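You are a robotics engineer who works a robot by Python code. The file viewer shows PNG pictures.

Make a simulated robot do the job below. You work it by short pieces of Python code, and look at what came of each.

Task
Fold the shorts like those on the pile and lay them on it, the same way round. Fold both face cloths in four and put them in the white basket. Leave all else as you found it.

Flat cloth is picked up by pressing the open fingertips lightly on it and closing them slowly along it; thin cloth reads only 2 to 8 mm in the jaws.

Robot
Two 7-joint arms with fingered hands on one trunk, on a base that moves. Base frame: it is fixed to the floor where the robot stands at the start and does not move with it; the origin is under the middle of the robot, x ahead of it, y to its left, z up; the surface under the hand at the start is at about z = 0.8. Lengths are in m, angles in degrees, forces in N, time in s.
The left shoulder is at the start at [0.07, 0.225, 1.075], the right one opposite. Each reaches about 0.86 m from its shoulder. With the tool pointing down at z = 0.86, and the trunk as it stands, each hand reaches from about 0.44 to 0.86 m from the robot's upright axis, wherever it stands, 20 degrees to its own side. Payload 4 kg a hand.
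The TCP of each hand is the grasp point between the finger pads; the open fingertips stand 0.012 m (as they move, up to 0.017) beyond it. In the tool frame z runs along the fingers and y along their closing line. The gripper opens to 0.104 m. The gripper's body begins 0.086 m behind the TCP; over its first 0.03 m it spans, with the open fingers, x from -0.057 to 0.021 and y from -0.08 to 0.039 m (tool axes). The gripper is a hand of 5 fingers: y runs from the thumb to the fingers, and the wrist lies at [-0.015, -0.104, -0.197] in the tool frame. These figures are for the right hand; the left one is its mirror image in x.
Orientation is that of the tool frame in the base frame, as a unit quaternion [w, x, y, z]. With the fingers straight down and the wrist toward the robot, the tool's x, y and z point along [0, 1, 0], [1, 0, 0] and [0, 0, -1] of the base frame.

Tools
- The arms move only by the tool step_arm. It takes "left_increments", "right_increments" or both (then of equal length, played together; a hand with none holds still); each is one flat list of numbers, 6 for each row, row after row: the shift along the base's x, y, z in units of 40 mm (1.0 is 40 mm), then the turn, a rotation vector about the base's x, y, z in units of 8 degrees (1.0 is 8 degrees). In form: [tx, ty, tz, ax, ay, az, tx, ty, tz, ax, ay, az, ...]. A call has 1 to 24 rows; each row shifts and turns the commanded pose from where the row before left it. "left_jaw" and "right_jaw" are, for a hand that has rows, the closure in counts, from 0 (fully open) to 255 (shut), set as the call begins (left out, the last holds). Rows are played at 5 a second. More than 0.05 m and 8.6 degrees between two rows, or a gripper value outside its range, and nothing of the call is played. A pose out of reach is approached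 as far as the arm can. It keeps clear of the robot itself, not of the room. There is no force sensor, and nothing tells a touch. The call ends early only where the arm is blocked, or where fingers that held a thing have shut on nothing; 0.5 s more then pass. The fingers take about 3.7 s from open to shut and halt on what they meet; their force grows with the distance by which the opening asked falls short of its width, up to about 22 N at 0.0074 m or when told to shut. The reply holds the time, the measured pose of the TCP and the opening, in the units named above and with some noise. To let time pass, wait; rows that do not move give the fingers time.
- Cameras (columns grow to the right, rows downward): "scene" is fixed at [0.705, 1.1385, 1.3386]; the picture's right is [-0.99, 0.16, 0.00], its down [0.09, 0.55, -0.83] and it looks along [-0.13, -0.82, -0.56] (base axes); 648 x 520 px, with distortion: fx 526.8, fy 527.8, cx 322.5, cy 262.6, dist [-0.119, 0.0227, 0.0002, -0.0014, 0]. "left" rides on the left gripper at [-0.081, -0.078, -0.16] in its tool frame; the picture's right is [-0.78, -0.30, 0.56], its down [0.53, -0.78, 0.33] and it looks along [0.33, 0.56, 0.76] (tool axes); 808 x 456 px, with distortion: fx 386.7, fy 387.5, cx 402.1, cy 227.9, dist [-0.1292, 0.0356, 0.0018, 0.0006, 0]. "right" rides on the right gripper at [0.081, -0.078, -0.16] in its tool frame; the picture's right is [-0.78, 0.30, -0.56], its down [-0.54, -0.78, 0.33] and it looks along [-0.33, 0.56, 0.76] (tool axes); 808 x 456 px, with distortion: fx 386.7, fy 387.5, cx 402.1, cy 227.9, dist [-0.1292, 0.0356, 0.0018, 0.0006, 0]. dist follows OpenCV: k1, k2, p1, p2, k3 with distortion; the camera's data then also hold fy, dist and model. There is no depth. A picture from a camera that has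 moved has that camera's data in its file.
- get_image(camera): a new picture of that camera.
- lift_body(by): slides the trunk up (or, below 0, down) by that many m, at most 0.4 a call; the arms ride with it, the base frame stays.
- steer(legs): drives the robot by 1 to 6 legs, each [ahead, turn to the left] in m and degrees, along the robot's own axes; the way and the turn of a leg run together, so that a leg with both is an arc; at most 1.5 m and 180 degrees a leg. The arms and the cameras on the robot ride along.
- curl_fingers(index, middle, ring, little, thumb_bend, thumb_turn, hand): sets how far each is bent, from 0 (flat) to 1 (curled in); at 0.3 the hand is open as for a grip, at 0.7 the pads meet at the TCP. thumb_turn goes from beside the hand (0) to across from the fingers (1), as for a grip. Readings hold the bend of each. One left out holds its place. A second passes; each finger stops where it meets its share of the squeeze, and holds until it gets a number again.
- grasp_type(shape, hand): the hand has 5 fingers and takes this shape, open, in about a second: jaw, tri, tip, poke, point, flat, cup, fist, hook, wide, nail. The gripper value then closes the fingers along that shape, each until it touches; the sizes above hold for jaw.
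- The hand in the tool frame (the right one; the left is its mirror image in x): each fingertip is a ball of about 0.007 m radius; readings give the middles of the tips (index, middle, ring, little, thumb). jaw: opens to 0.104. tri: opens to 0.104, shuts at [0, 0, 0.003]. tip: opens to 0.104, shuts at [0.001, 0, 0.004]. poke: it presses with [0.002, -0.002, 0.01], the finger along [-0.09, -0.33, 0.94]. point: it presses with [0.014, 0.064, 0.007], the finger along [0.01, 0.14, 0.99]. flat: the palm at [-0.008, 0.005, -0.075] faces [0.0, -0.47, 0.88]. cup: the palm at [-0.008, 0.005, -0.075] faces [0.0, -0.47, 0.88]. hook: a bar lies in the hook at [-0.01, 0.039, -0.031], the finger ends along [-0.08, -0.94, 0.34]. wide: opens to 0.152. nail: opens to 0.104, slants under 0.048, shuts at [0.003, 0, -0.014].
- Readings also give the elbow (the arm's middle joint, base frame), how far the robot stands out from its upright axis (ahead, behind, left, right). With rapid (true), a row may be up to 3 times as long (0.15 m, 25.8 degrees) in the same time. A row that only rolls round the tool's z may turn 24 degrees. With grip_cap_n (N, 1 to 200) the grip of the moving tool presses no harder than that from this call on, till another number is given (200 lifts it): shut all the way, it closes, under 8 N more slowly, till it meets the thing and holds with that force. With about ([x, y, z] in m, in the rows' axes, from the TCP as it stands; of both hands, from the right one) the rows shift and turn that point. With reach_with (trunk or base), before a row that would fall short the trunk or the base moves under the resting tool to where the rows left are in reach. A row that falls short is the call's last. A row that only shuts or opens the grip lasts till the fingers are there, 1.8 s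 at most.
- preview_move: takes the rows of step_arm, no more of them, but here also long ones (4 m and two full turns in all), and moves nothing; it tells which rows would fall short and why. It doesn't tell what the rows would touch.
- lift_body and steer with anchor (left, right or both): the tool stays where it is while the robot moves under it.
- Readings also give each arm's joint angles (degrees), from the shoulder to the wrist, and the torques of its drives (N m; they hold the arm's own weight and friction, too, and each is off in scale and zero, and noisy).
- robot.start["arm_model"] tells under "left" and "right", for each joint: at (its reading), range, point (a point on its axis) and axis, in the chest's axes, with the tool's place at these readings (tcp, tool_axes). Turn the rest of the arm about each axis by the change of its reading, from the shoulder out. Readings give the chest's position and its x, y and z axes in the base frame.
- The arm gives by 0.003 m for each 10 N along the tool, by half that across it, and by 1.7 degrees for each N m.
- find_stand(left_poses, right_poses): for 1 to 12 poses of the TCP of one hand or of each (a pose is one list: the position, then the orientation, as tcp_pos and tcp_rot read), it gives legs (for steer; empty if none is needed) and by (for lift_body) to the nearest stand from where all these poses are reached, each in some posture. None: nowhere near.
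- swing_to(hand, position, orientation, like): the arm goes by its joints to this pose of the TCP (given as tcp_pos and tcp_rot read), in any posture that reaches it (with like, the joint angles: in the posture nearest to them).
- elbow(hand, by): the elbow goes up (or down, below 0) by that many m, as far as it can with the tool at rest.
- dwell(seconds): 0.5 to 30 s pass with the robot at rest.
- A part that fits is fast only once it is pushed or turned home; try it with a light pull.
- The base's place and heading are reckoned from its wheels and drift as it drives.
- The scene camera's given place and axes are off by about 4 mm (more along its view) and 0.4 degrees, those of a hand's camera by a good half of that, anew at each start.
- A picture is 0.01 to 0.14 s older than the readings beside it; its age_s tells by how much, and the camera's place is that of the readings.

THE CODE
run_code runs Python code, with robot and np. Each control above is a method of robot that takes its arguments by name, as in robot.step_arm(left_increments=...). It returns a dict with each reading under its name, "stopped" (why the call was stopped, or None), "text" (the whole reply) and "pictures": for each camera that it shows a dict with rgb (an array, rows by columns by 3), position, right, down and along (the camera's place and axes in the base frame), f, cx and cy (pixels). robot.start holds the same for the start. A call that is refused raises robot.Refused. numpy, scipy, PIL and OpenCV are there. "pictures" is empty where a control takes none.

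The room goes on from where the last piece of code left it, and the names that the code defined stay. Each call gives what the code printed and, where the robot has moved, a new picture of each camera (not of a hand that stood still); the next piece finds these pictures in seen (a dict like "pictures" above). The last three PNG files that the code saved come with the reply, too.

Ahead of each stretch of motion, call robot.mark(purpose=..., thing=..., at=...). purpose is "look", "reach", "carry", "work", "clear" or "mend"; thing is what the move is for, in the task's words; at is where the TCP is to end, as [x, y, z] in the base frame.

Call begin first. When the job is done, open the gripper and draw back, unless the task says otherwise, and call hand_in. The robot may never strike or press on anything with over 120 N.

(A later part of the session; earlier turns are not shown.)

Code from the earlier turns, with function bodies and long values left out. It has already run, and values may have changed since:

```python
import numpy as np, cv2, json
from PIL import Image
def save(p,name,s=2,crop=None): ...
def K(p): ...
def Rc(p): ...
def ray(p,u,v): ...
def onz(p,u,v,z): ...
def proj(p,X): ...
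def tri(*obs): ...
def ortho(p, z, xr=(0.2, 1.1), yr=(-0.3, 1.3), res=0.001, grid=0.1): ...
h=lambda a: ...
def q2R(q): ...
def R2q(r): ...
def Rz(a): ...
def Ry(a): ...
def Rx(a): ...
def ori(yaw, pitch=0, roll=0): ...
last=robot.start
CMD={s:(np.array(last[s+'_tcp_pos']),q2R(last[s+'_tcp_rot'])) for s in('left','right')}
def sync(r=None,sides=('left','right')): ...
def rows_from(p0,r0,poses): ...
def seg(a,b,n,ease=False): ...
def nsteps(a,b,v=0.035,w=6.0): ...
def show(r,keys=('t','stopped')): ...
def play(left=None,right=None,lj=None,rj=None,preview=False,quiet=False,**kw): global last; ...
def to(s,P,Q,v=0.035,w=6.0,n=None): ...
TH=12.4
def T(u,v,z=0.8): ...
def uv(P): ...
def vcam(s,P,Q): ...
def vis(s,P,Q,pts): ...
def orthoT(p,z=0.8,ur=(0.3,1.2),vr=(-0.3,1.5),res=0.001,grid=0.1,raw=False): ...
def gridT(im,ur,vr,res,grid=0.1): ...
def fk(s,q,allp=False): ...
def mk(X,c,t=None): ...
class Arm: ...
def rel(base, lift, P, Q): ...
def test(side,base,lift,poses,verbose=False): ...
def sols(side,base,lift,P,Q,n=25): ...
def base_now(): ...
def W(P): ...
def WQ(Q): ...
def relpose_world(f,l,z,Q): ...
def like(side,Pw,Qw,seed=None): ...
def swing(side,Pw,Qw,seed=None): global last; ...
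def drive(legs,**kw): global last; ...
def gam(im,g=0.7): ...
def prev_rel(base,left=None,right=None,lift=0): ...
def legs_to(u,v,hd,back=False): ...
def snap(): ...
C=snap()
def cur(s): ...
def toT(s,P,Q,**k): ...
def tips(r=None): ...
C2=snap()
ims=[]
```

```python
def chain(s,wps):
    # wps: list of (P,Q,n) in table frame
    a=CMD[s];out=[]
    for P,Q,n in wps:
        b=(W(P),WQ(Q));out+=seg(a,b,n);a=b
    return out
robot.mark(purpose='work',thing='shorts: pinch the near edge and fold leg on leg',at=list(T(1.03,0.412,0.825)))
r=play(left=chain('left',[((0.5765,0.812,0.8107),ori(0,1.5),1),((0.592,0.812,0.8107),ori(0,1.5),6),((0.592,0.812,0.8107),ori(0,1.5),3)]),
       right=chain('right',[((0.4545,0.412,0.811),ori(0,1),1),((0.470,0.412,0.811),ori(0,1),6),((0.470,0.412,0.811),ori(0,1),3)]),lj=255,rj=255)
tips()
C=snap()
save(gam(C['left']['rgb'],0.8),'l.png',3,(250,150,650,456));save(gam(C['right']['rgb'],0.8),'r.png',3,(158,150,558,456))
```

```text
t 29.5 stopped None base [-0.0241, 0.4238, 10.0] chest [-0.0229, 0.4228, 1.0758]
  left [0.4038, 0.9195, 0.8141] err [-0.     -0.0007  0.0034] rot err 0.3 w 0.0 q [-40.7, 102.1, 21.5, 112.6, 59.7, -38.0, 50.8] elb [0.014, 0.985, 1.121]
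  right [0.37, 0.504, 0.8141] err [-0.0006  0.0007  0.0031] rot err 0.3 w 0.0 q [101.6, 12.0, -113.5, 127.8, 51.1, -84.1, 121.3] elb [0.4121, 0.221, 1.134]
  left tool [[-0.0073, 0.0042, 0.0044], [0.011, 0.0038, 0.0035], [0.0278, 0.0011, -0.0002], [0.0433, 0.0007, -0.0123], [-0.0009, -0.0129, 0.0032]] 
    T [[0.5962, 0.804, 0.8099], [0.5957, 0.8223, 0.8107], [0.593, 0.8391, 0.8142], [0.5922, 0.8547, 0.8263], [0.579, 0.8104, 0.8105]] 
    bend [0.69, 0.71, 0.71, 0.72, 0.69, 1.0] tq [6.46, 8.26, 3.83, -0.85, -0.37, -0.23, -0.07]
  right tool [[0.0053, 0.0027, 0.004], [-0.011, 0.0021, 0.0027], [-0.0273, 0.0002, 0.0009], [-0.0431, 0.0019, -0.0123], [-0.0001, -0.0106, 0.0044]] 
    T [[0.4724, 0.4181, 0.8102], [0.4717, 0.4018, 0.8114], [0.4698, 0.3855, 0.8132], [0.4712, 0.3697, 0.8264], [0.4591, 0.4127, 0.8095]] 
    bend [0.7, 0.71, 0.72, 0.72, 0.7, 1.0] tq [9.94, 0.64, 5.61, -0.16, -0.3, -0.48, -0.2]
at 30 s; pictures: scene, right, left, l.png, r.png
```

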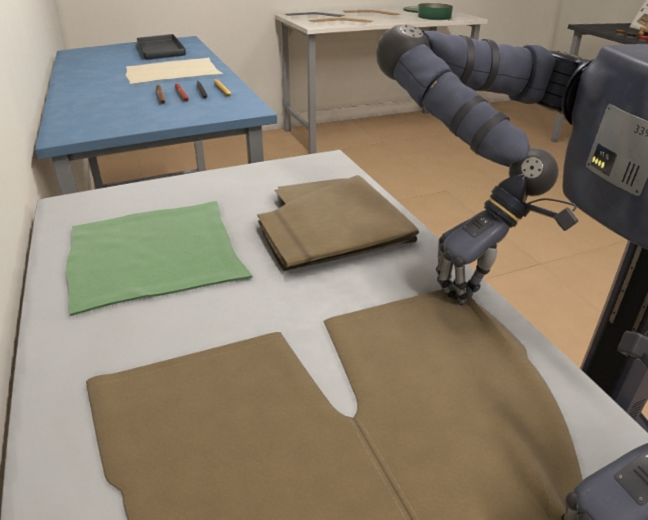

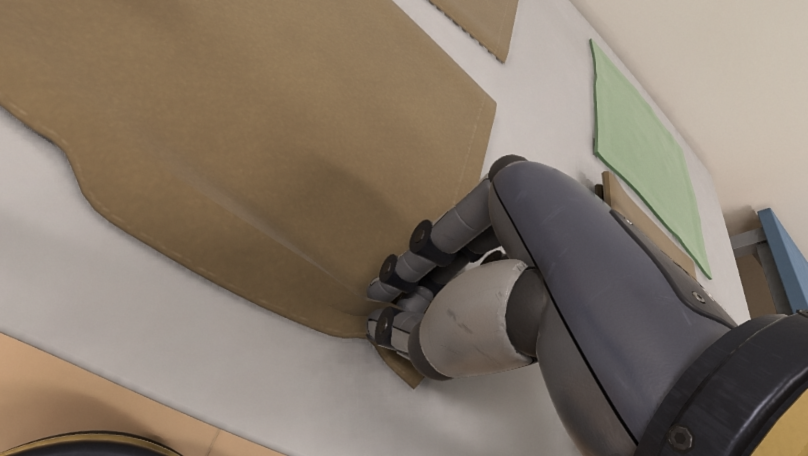

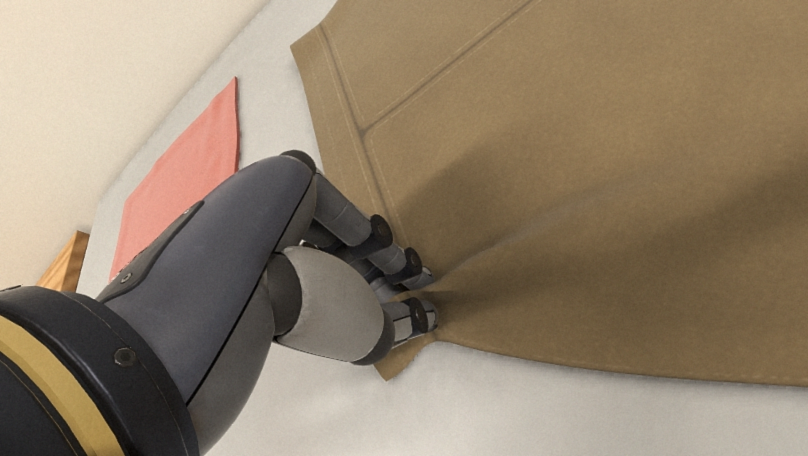

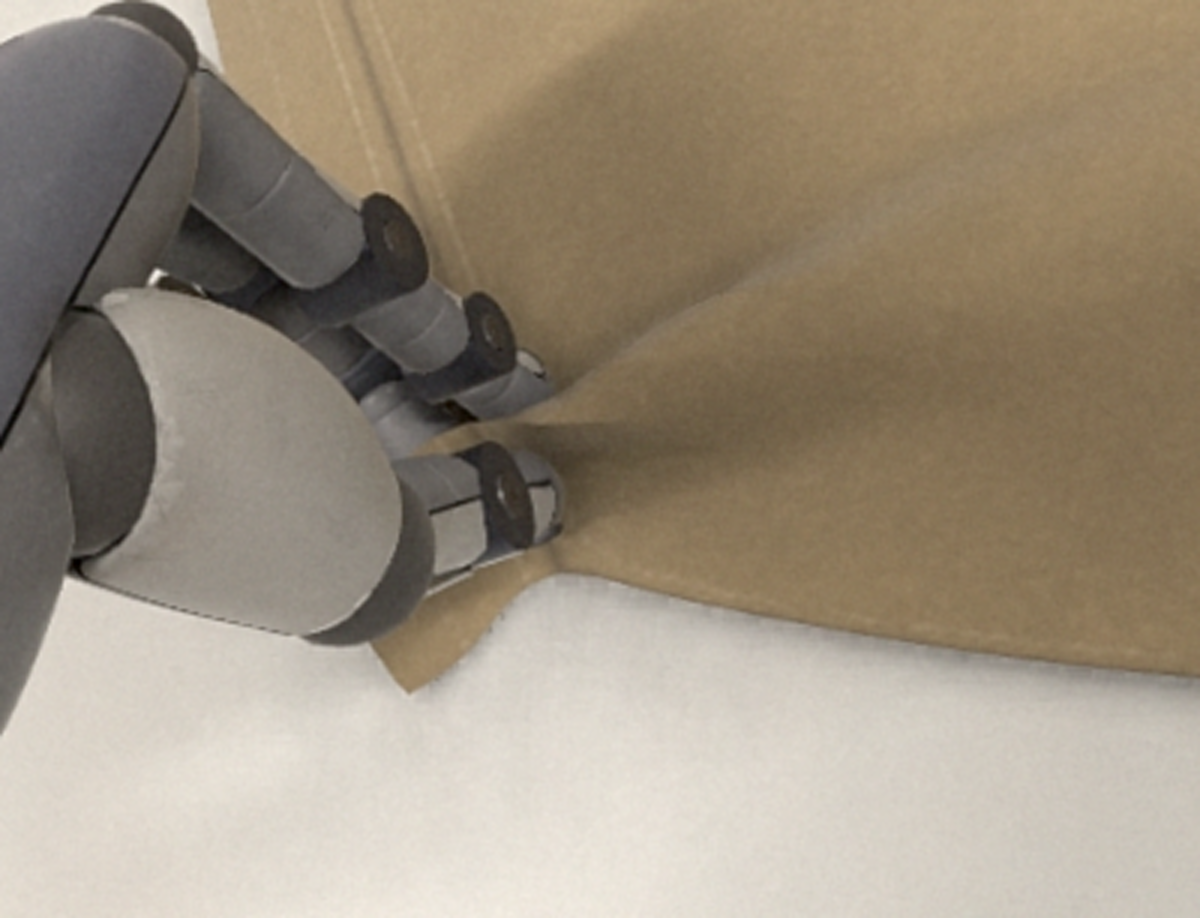

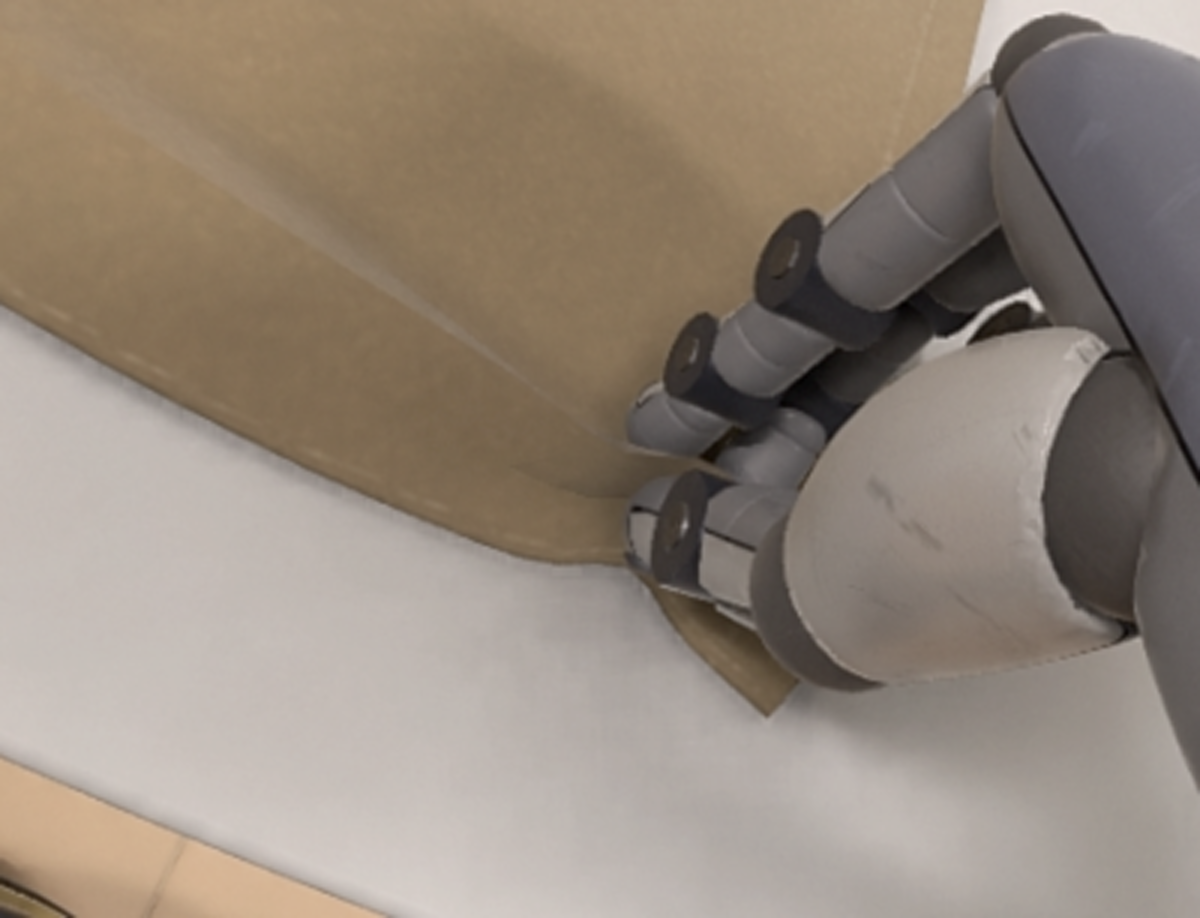

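```python
UC=0.735
def arcpt(r,hf,a,z0=0.813): return UC-r*np.cos(np.radians(a)), z0+hf*r*np.sin(np.radians(a))
def arc(r,v,angs,pit,hf=0.92,dv=0):
    return [((arcpt(r,hf,a)[0],v+dv*np.sin(np.radians(a)),arcpt(r,hf,a)[1]),ori(0,p)) for a,p in zip(angs,pit)]
angs=np.array([3,8,15,23,31,39,47,55,63,71,79,85,90]);pit=np.interp(angs,[0,90],[1,8])
RA=arc(0.265,0.412,angs,pit,dv=0.006);LA=arc(0.143,0.812,angs,pit,dv=-0.004)
sh=lambda pp,d:[((P[0]-d,P[1],P[2]),Q) for P,Q in pp]
a2=[90,110,130,150,170,178];p2=[8,0,-8,-15,-20,-20]
wp=lambda pp:[(W(P),WQ(Q)) for P,Q in pp]
r=play(left=wp(LA+sh(arc(0.155,0.812,a2,p2),0.3)),right=wp(RA+sh(arc(0.29,0.412,a2,p2),0.3)),preview=True)
if 'every row is in reach' in r['text']:
    r=play(left=wp(LA),right=wp(RA));tips()
```

```text
every row is in reach
left fingertips at the last pose, as now bent (base frame): [[0.405, 0.914, 0.812], [0.402, 0.932, 0.813], [0.397, 0.947, 0.818], [0.397, 0.963, 0.829], [0.389, 0.916, 0.819]]
right fingertips at the last pose, as now bent (base frame): [[0.62, 0.566, 0.818], [0.623, 0.548, 0.819], [0.625, 0.532, 0.822], [0.634, 0.518, 0.833], [0.608, 0.556, 0.823]]
t 32.9 stopped None base [-0.0241, 0.4238, 10.0] chest [-0.022, 0.4234, 1.0756]
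  left [0.5438, 0.9472, 0.9449] err [-0.0005  0.0002  0.0003] rot err 0.1 w 0.0 q [-47.0, 123.8, 35.1, 86.7, 90.4, -34.3, 33.2] elb [0.111, 0.948, 1.195]
  right [0.6273, 0.5666, 1.0577] err [-0.0008  0.0005  0.0009] rot err 0.2 w 0.0 q [114.2, 8.7, -97.9, 71.1, 74.2, -72.1, 64.3] elb [0.389, 0.237, 1.208]
  left tool [[-0.0066, 0.0037, 0.0044], [0.0119, 0.0027, 0.0044], [0.0278, 0.0004, -0.0007], [0.0433, 0.0007, -0.0123], [-0.0009, -0.0129, 0.0032]] 
    T [[0.7388, 0.8017, 0.941], [0.7378, 0.8202, 0.9409], [0.7348, 0.8361, 0.9457], [0.7335, 0.8516, 0.9573], [0.7222, 0.8074, 0.9399]] 
    bend [0.68, 0.71, 0.72, 0.72, 0.68, 1.0] tq [13.86, 7.29, 6.02, -2.74, -0.48, 0.75, 0.05]
  right tool [[0.0073, 0.0032, 0.004], [-0.0119, 0.004, 0.0026], [-0.0273, 0.0002, 0.0009], [-0.0431, 0.0019, -0.0123], [-0.0007, -0.009, 0.0029]] 
    T [[0.7381, 0.426, 1.0542], [0.7386, 0.4068, 1.0557], [0.7346, 0.3914, 1.0569], [0.7345, 0.3756, 1.0703], [0.7258, 0.418, 1.0536]] 
    bend [0.7, 0.71, 0.72, 0.72, 0.7, 1.0] tq [15.52, 2.8, 8.49, -2.61, -1.0, 0.49, -0.06]
at 33 s; pictures: scene, right, left
```

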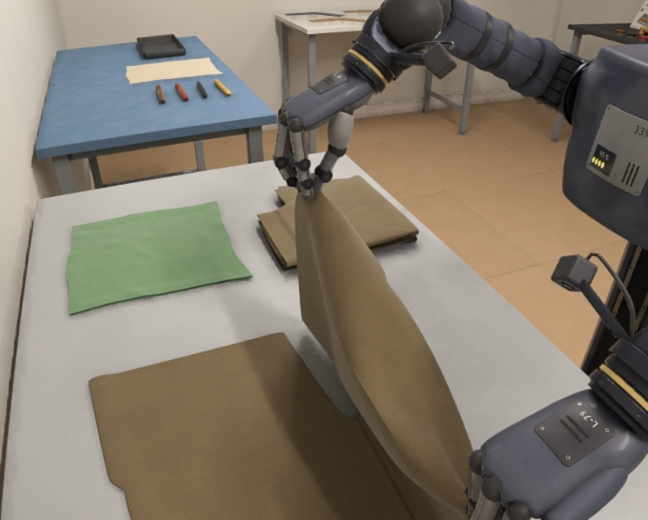

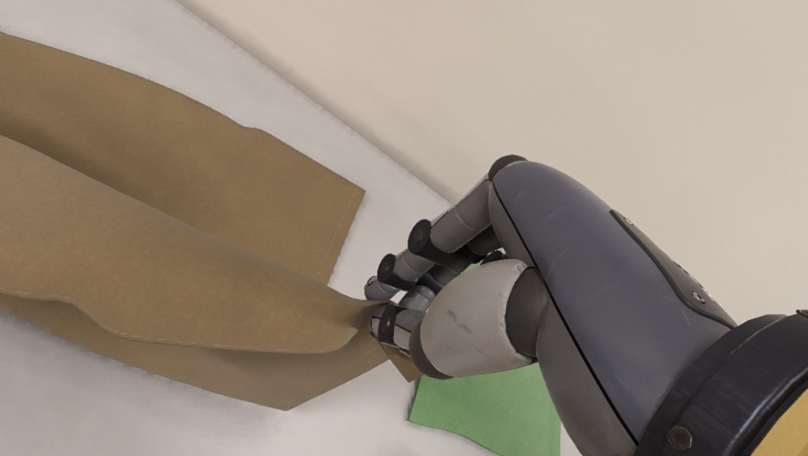

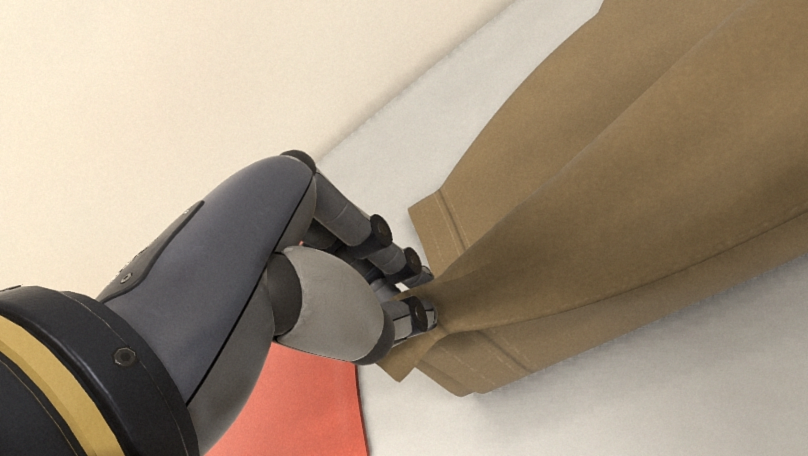

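```python
keep=dict(CMD)
r=drive([[0.29,0]],anchor='both')
for s in keep: print(s,uv(CMD[s][0]),uv(keep[s][0]))
C=snap()
ur,vr=(0.55,1.17),(0.15,1.0)
Image.fromarray(np.hstack([orthoT(C['left'],0.802,ur,vr),orthoT(C['right'],0.802,ur,vr)])).save('o.png')
```

```text
t 40.6 stopped None base [0.2698, 0.4755, 9.9] chest [0.27, 0.4754, 1.0758]
  left [0.5501, 0.9488, 0.9447] err [0. 0. 0.] rot err 0.0 w 0.0 q [-21.4, 55.7, 57.1, 139.3, 70.2, -92.0, 20.1] elb [0.198, 0.978, 0.912]
  right [0.6338, 0.5681, 1.0571] err [0. 0. 0.] rot err 0.0 w 0.0 q [129.4, 15.0, -87.1, 124.8, 86.0, -92.8, 107.8] elb [0.636, 0.245, 1.282]
 base T [ 0.3656  0.4065 -2.5   ]
left [0.741  0.8085 0.9447] [0.735  0.808  0.9446]
right [0.741  0.4187 1.0571] [0.735  0.418  1.0568]
at 41 s; pictures: scene, right, left, o.png
```

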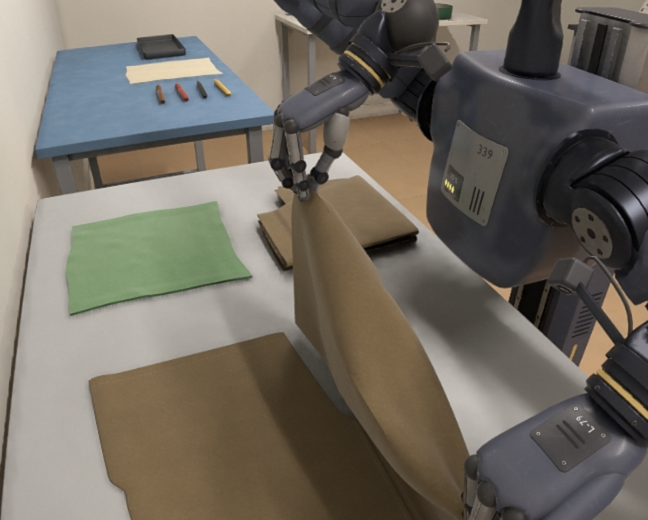

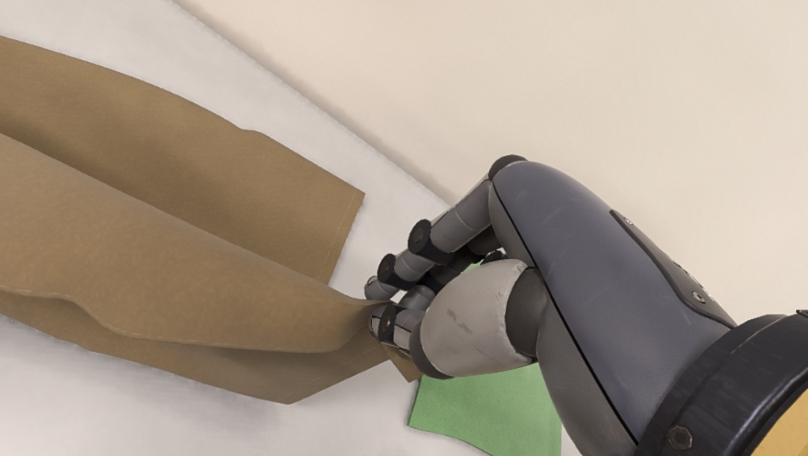

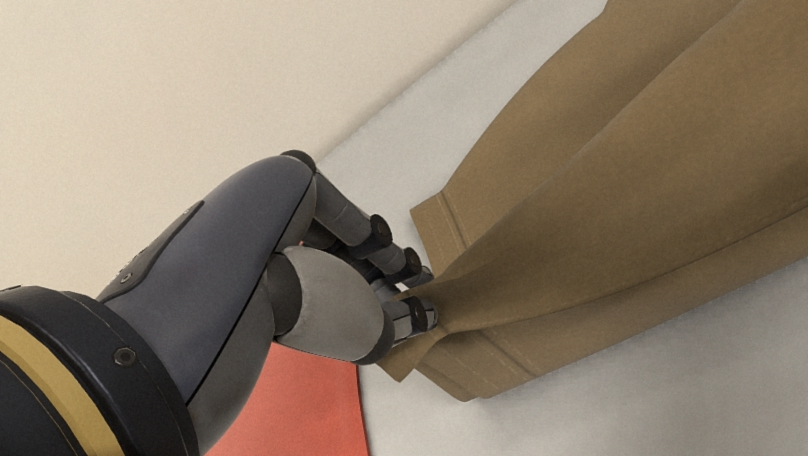

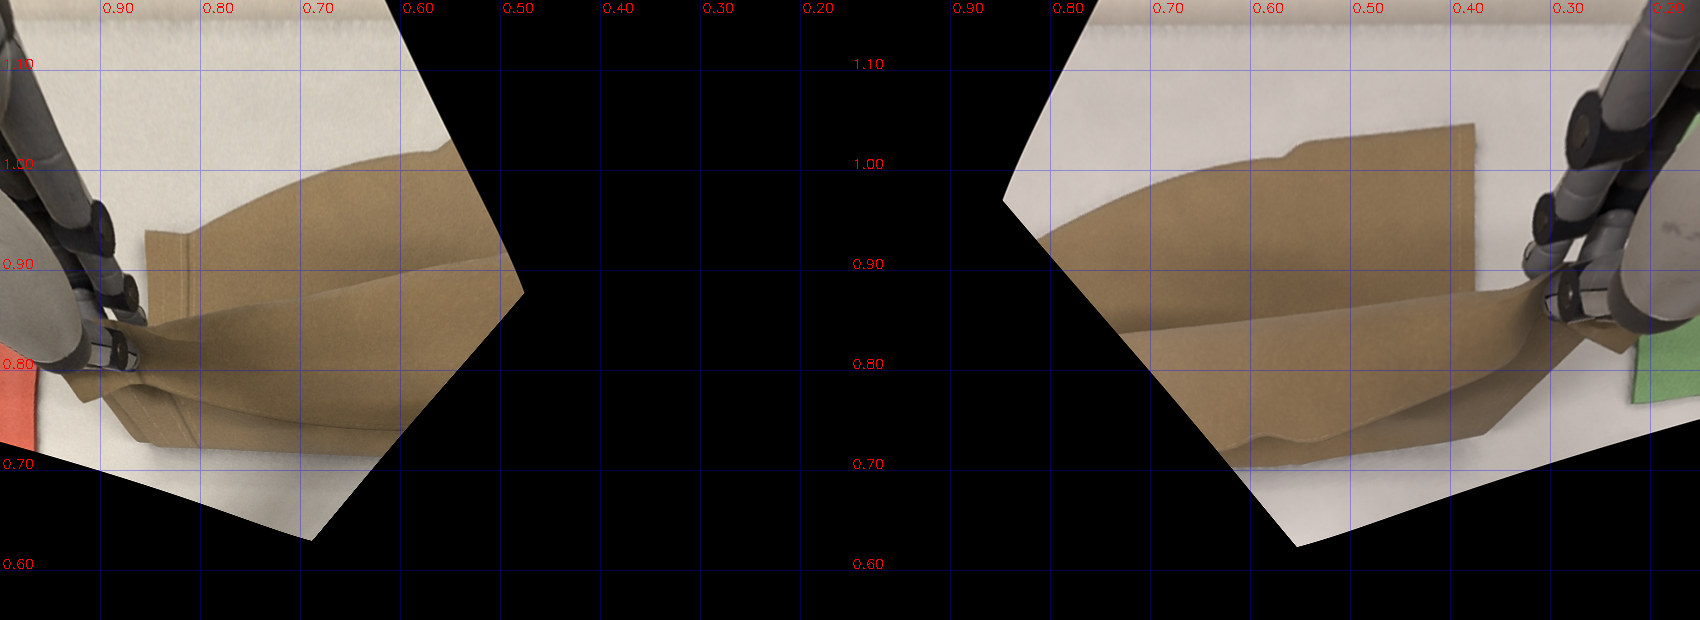

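```python
UC=0.732
angs=np.array([98,106,114,122,130,138,146,153,160,165,169]);pit=np.interp(angs,[90,160],[8,-28])
RA=arc(0.262,0.412,angs,pit,hf=0.94,dv=0.004);LA=arc(0.146,0.812,angs,pit,hf=0.94,dv=-0.003)
r=play(left=wp(LA),right=wp(RA),preview=True)
if 'every row is in reach' in r['text']:
    r=play(left=wp(LA[:6]),right=wp(RA[:6]))
    if r['left_elbow'][2]>0.9: r=play(left=wp(LA[6:]),right=wp(RA[6:]))
    tips()
```

```text
every row is in reach
left fingertips at the last pose, as now bent (base frame): [[0.683, 0.974, 0.833], [0.679, 0.992, 0.834], [0.675, 1.008, 0.839], [0.678, 1.024, 0.85], [0.668, 0.977, 0.842]]
right fingertips at the last pose, as now bent (base frame): [[0.877, 0.624, 0.855], [0.882, 0.604, 0.855], [0.883, 0.589, 0.859], [0.894, 0.575, 0.87], [0.869, 0.613, 0.862]]
t 43.1 stopped None base [0.2697, 0.4755, 9.9] chest [0.2699, 0.4755, 1.0756]
  left [0.6478, 0.9716, 0.9046] err [ 0.0008  0.     -0.0002] rot err 0.3 w 0.0 q [-27.9, 103.3, 28.0, 108.6, 91.1, -67.7, 28.8] elb [0.297, 1.033, 1.143]
  right [0.8168, 0.6043, 0.9778] err [0.0008 0.0003 0.    ] rot err 0.2 w 0.0 q [108.3, 10.5, -94.7, 78.3, 89.3, -83.9, 65.8] elb [0.693, 0.282, 1.177]
t 45.3 stopped None base [0.2697, 0.4755, 9.9] chest [0.2701, 0.4754, 1.0762]
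  left [0.6809, 0.9802, 0.8394] err [ 0.0002 -0.0003  0.0002] rot err 0.3 w 0.0 q [-49.5, 119.2, 30.6, 92.0, 105.4, -59.1, 21.3] elb [0.387, 1.012, 1.174]
  right [0.8775, 0.6154, 0.8603] err [ 0.     -0.0001  0.0003] rot err 0.3 w 0.0 q [94.3, -1.4, -98.6, 46.1, 92.8, -80.6, 45.3] elb [0.697, 0.352, 1.098]
  left tool [[-0.0066, 0.0037, 0.0044], [0.0119, 0.0027, 0.0044], [0.0278, 0.0004, -0.0007], [0.0433, 0.0007, -0.0123], [-0.0015, -0.0113, 0.0033]] 
    T [[0.8767, 0.8045, 0.8338], [0.8759, 0.823, 0.8343], [0.8762, 0.8389, 0.8399], [0.8819, 0.8544, 0.85], [0.864, 0.8096, 0.8417]] 
    bend [0.68, 0.71, 0.72, 0.72, 0.69, 1.0] tq [12.35, 7.47, 5.42, -2.04, -0.26, 0.01, -0.02]
  right tool [[0.0073, 0.0032, 0.004], [-0.0119, 0.004, 0.0026], [-0.0273, 0.0002, 0.0009], [-0.0431, 0.0019, -0.0123], [-0.0007, -0.009, 0.0029]] 
    T [[0.9901, 0.4199, 0.8552], [0.9915, 0.4007, 0.8562], [0.989, 0.3853, 0.8595], [0.9968, 0.3696, 0.8704], [0.9799, 0.4119, 0.862]] 
    bend [0.7, 0.71, 0.72, 0.72, 0.7, 1.0] tq [17.02, 1.35, 6.76, -0.91, -0.4, 0.06, -0.18]
at 45 s; pictures: scene, right, left
```

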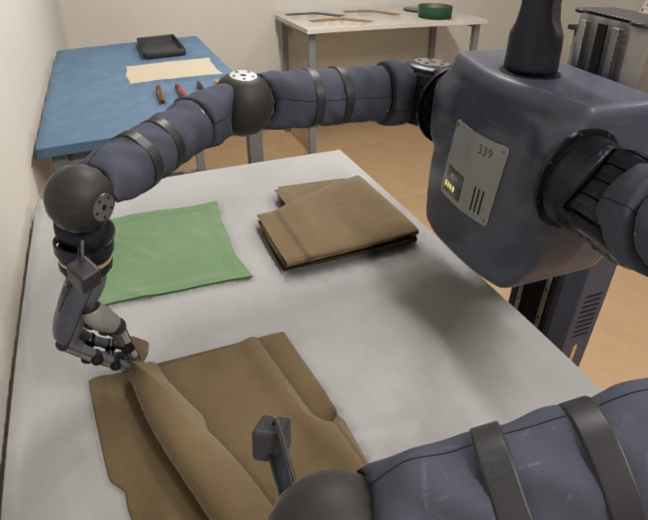

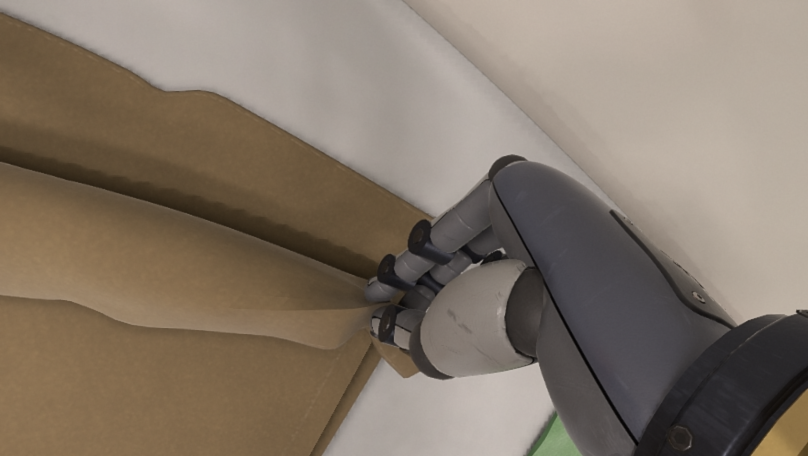

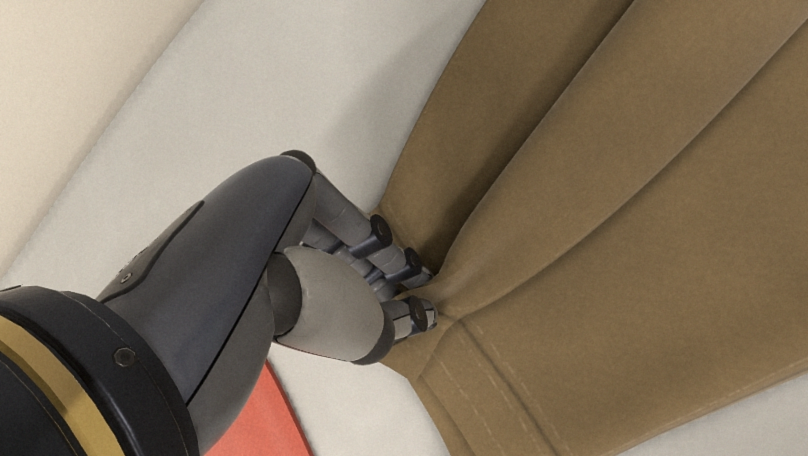

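```python
C=snap()
save(gam(C['scene']['rgb'],0.7),'s.png',5,(60,300,380,520))
ur,vr=(0.6,1.12),(0.25,0.95)
Image.fromarray(np.hstack([gam(orthoT(C['left'],0.806,ur,vr,0.0008,0.05)),gam(orthoT(C['right'],0.806,ur,vr,0.0008,0.05))])).save('o.png')
Image.fromarray(gam(orthoT(C['scene'],0.806,ur,vr,0.0008,0.05))).save('o2.png')
```

```text
at 46 s; pictures: s.png, o.png, o2.png
```

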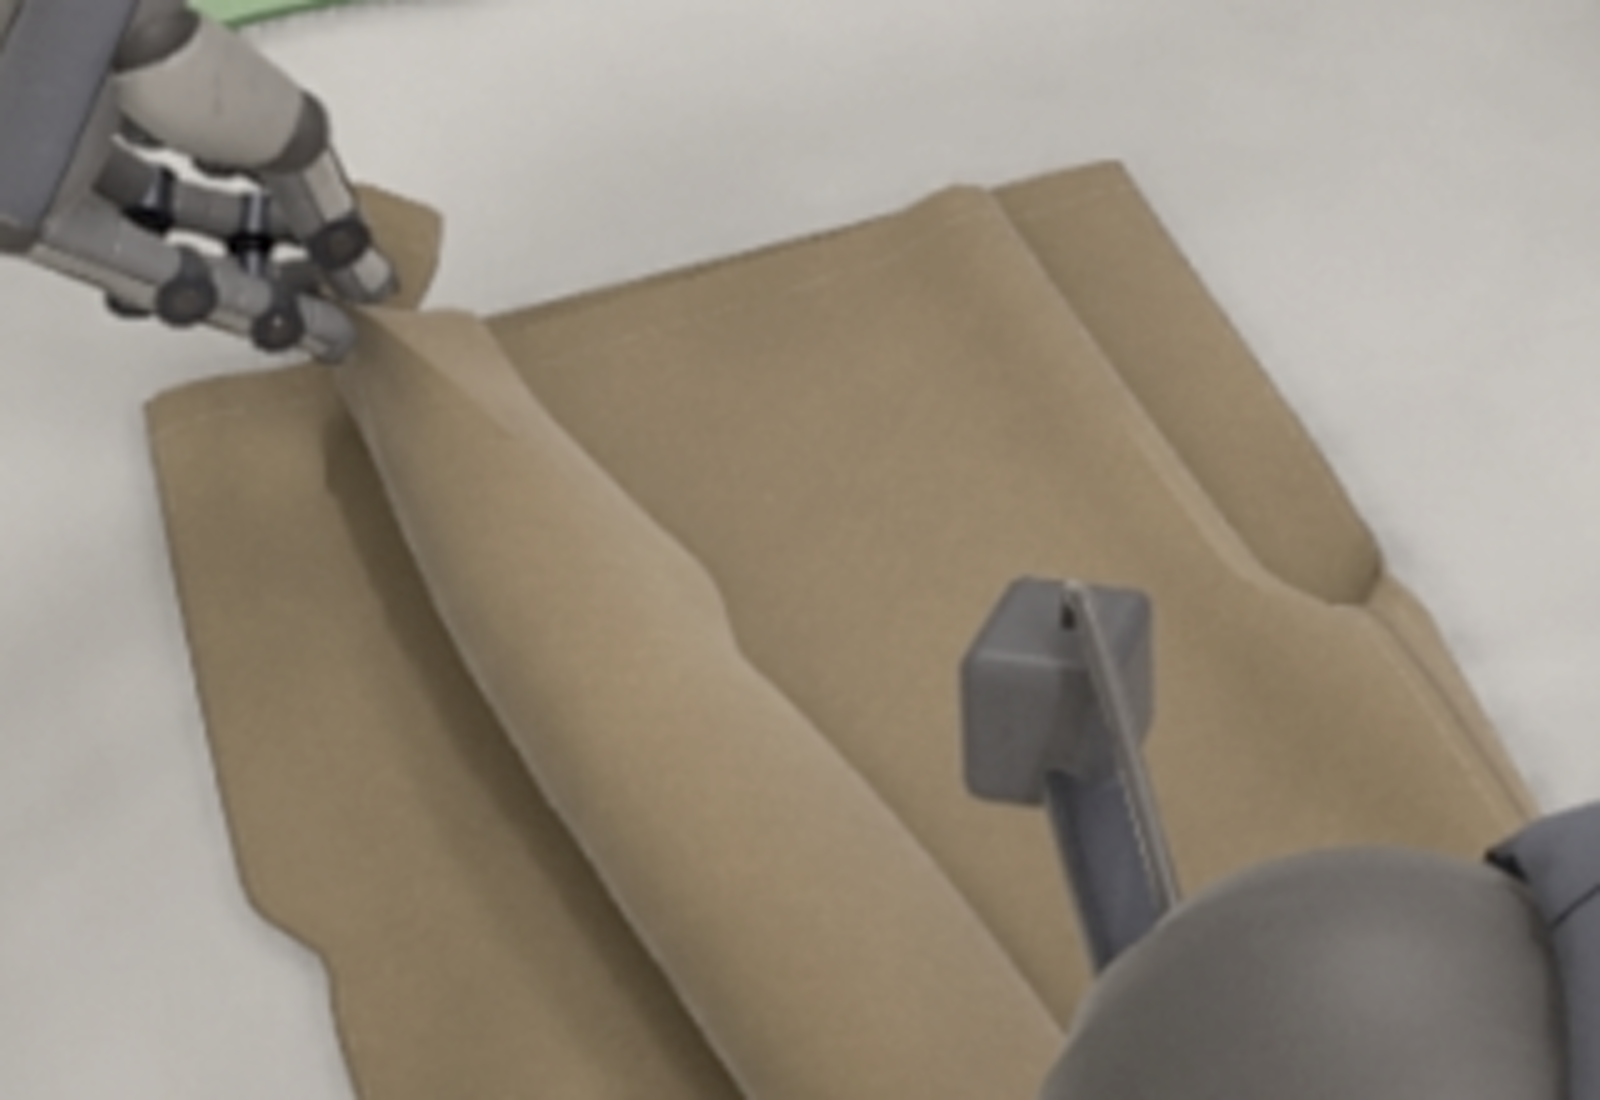

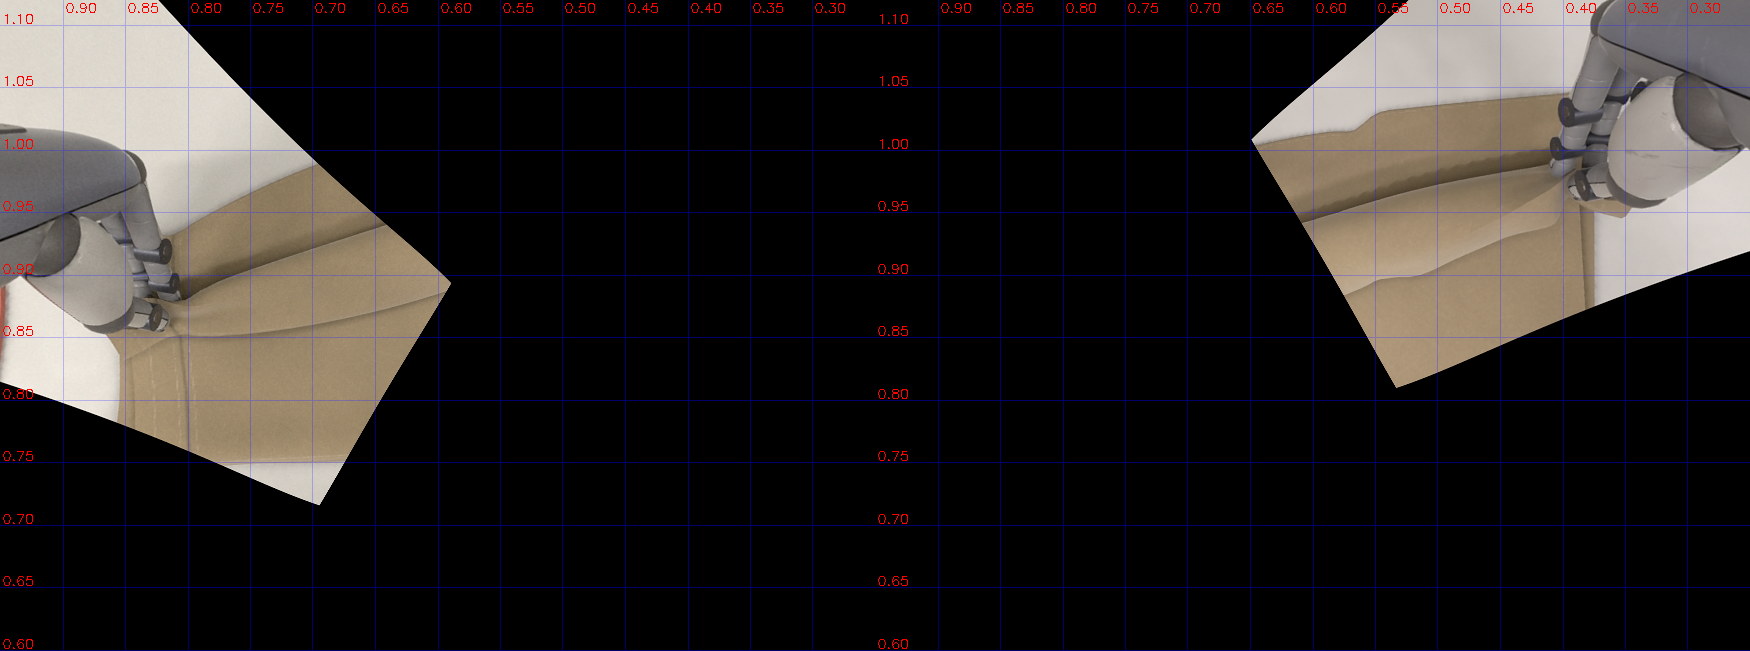

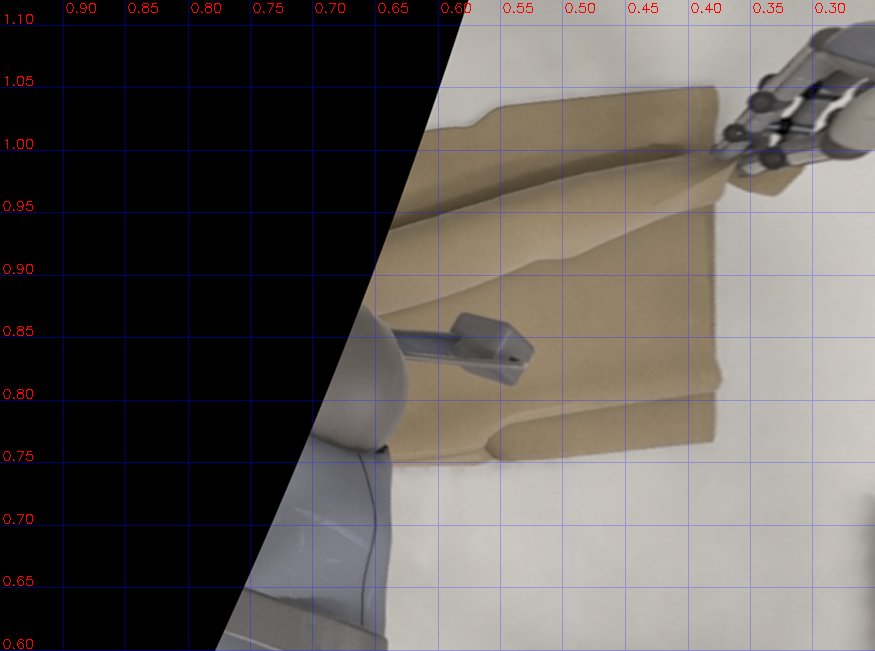

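```python
r=play(left=chain('left',[((0.862,0.815,0.834),ori(0,-28),2),((0.862,0.815,0.828),ori(0,-25),2)]),
       right=chain('right',[((0.978,0.409,0.848),ori(0,-28),2),((0.978,0.409,0.830),ori(0,-25),2)]),quiet=True)
r=play(left=chain('left',[((0.866,0.815,0.828),ori(0,-22),2),((0.89,0.815,0.826),ori(0,-10),3),((0.955,0.812,0.826),ori(0,-3),4),((0.965,0.812,0.87),ori(0,0),2)]),
       right=chain('right',[((0.982,0.409,0.830),ori(0,-22),2),((1.005,0.409,0.826),ori(0,-10),3),((1.065,0.412,0.826),ori(0,-3),4),((1.065,0.412,0.87),ori(0,0),2)]),lj=185,rj=185)
C=snap()
save(gam(C['scene']['rgb'],0.7),'s.png',4,(20,260,400,520))
```

```text
t 49.5 stopped None base [0.2697, 0.4755, 9.9] chest [0.2703, 0.4757, 1.0748]
  left [0.7681, 1.0006, 0.8702] err [-0.      0.0003  0.0002] rot err 0.2 w 0.0299 q [-46.7, 116.1, 30.5, 95.3, 85.6, -36.8, 34.4] elb [0.37, 1.018, 1.168]
  right [0.9522, 0.6315, 0.8702] err [0.0005 0.0004 0.0002] rot err 0.3 w 0.0299 q [97.3, 3.0, -105.6, 59.1, 71.4, -60.2, 62.8] elb [0.702, 0.326, 1.112]
at 49 s; pictures: scene, right, left, s.png
```

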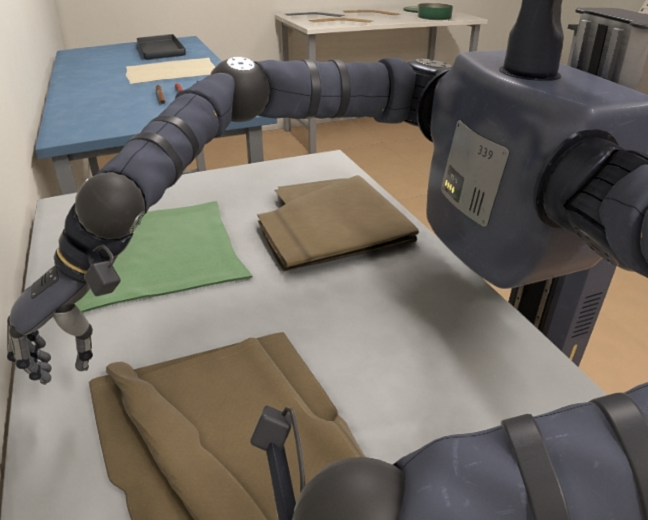

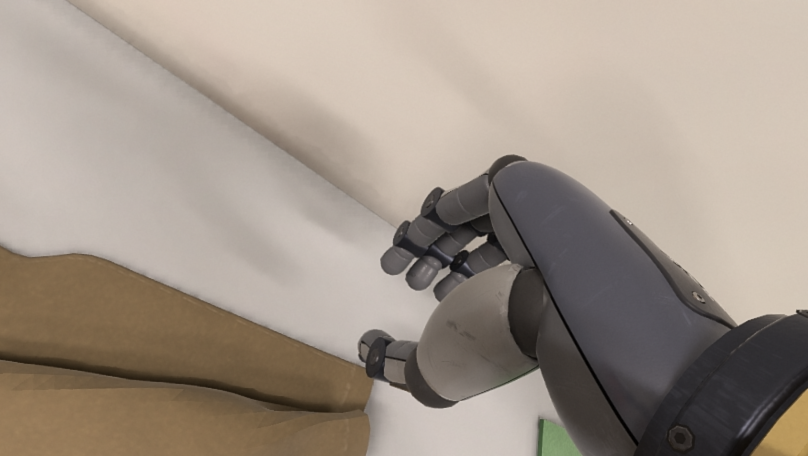

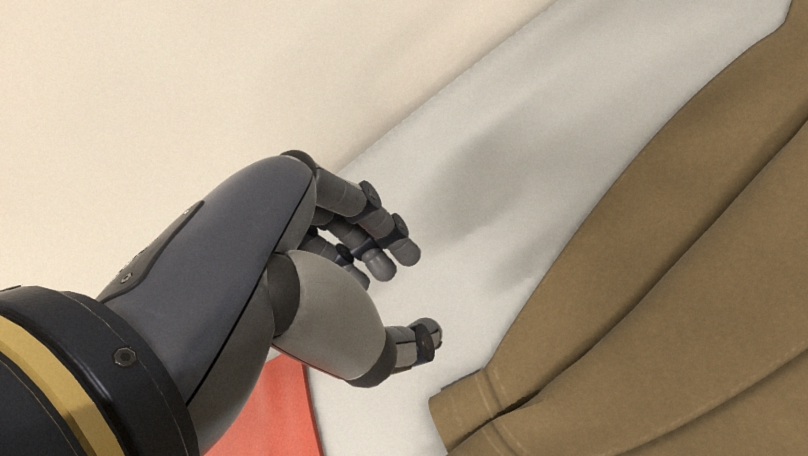

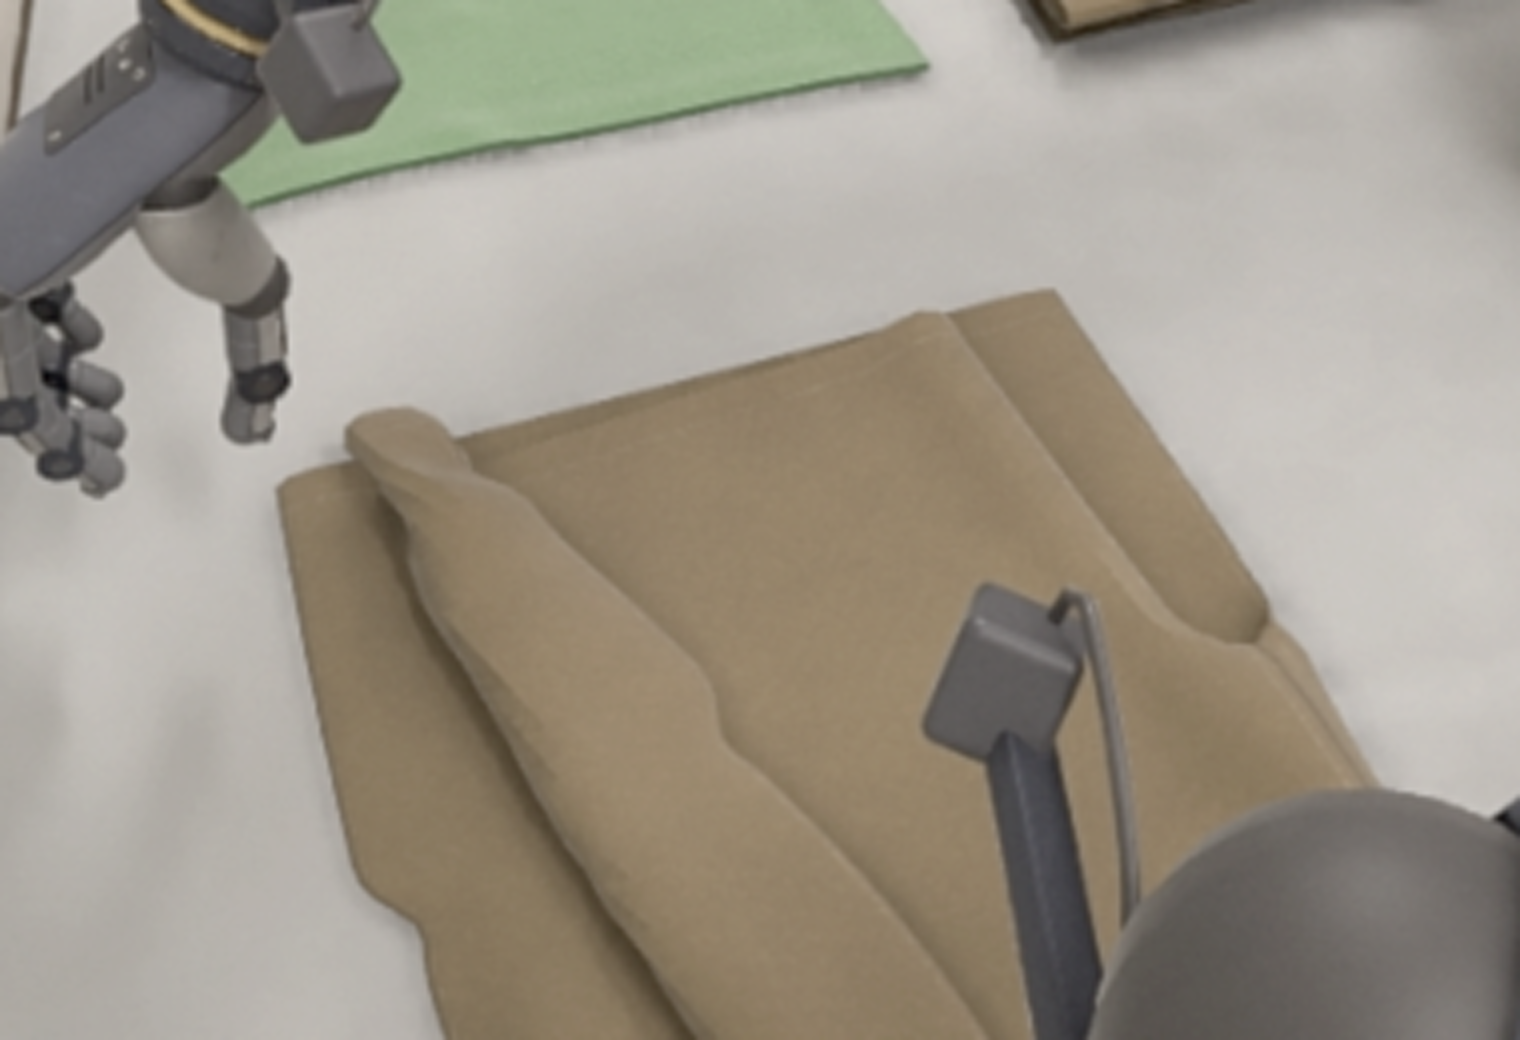

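```python
robot.mark(purpose='mend',thing='shorts: stroke the folded-back edge flat',at=list(T(1.06,0.52,0.82)))
Lp=chain('left',[((0.92,0.78,0.885),ori(-6),2),((0.85,0.71,0.88),ori(-16),3),((0.825,0.685,0.86),ori(-20),2)])
Rp=chain('right',[((1.0,0.43,0.885),ori(12),2),((0.90,0.465,0.88),ori(32),3),((0.875,0.47,0.86),ori(40),2)])
r=play(left=Lp,right=Rp,preview=True)
if 'every row is in reach' in r['text']:
    r=play(left=Lp,right=Rp);tips()
    C=snap()
    ur,vr=(0.68,1.12),(0.3,0.92)
    Image.fromarray(np.hstack([gam(orthoT(C['left'],0.806,ur,vr,0.0007,0.05)),gam(orthoT(C['right'],0.806,ur,vr,0.0007,0.05))])).save('o.png')
```

```text
every row is in reach
left fingertips at the last pose, as now bent (base frame): [[0.679, 0.837, 0.856], [0.682, 0.854, 0.856], [0.683, 0.871, 0.86], [0.688, 0.885, 0.872], [0.636, 0.849, 0.857]]
right fingertips at the last pose, as now bent (base frame): [[0.763, 0.668, 0.856], [0.776, 0.658, 0.857], [0.789, 0.647, 0.86], [0.802, 0.64, 0.873], [0.741, 0.629, 0.857]]
t 51.4 stopped None base [0.2697, 0.4755, 9.9] chest [0.2703, 0.4754, 1.0765]
  left [0.6587, 0.8458, 0.8598] err [ 0.     -0.0004 -0.0002] rot err 0.3 w 0.0299 q [-36.1, 101.7, 27.3, 130.2, 67.4, -45.6, 40.4] elb [0.301, 1.036, 1.128]
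  right [0.7544, 0.6468, 0.8604] err [ 0.0007 -0.0001  0.0004] rot err 0.3 w 0.0299 q [99.7, 16.0, -104.4, 102.3, 65.6, -51.7, 56.4] elb [0.7049, 0.251, 1.126]
  left tool [[-0.0062, 0.0214, 0.0042], [0.0112, 0.0222, 0.0037], [0.028, 0.0211, 0.0], [0.0427, 0.0238, -0.0127], [-0.0003, -0.0234, 0.0026]] 
    T [[0.843, 0.6715, 0.8557], [0.8497, 0.6876, 0.8562], [0.8543, 0.7037, 0.8599], [0.8618, 0.7166, 0.8727], [0.8029, 0.6923, 0.8571]] 
    bend [0.59, 0.59, 0.59, 0.59, 0.58, 1.0] tq [7.57, 9.26, 5.92, -0.49, -0.29, 0.58, 0.0]
  right tool [[0.0066, 0.0224, 0.0039], [-0.0107, 0.0226, 0.0029], [-0.0279, 0.0217, 0.0004], [-0.0425, 0.0246, -0.0129], [0.0006, -0.0217, 0.0031]] 
    T [[0.8887, 0.4891, 0.8566], [0.8999, 0.476, 0.8576], [0.9102, 0.4622, 0.8601], [0.9217, 0.4528, 0.8734], [0.8586, 0.4563, 0.8572]] 
    bend [0.58, 0.59, 0.59, 0.59, 0.58, 1.0] tq [12.97, 0.44, 10.83, -1.39, -0.37, 0.48, -0.21]
at 51 s; pictures: scene, right, left, o.png
```

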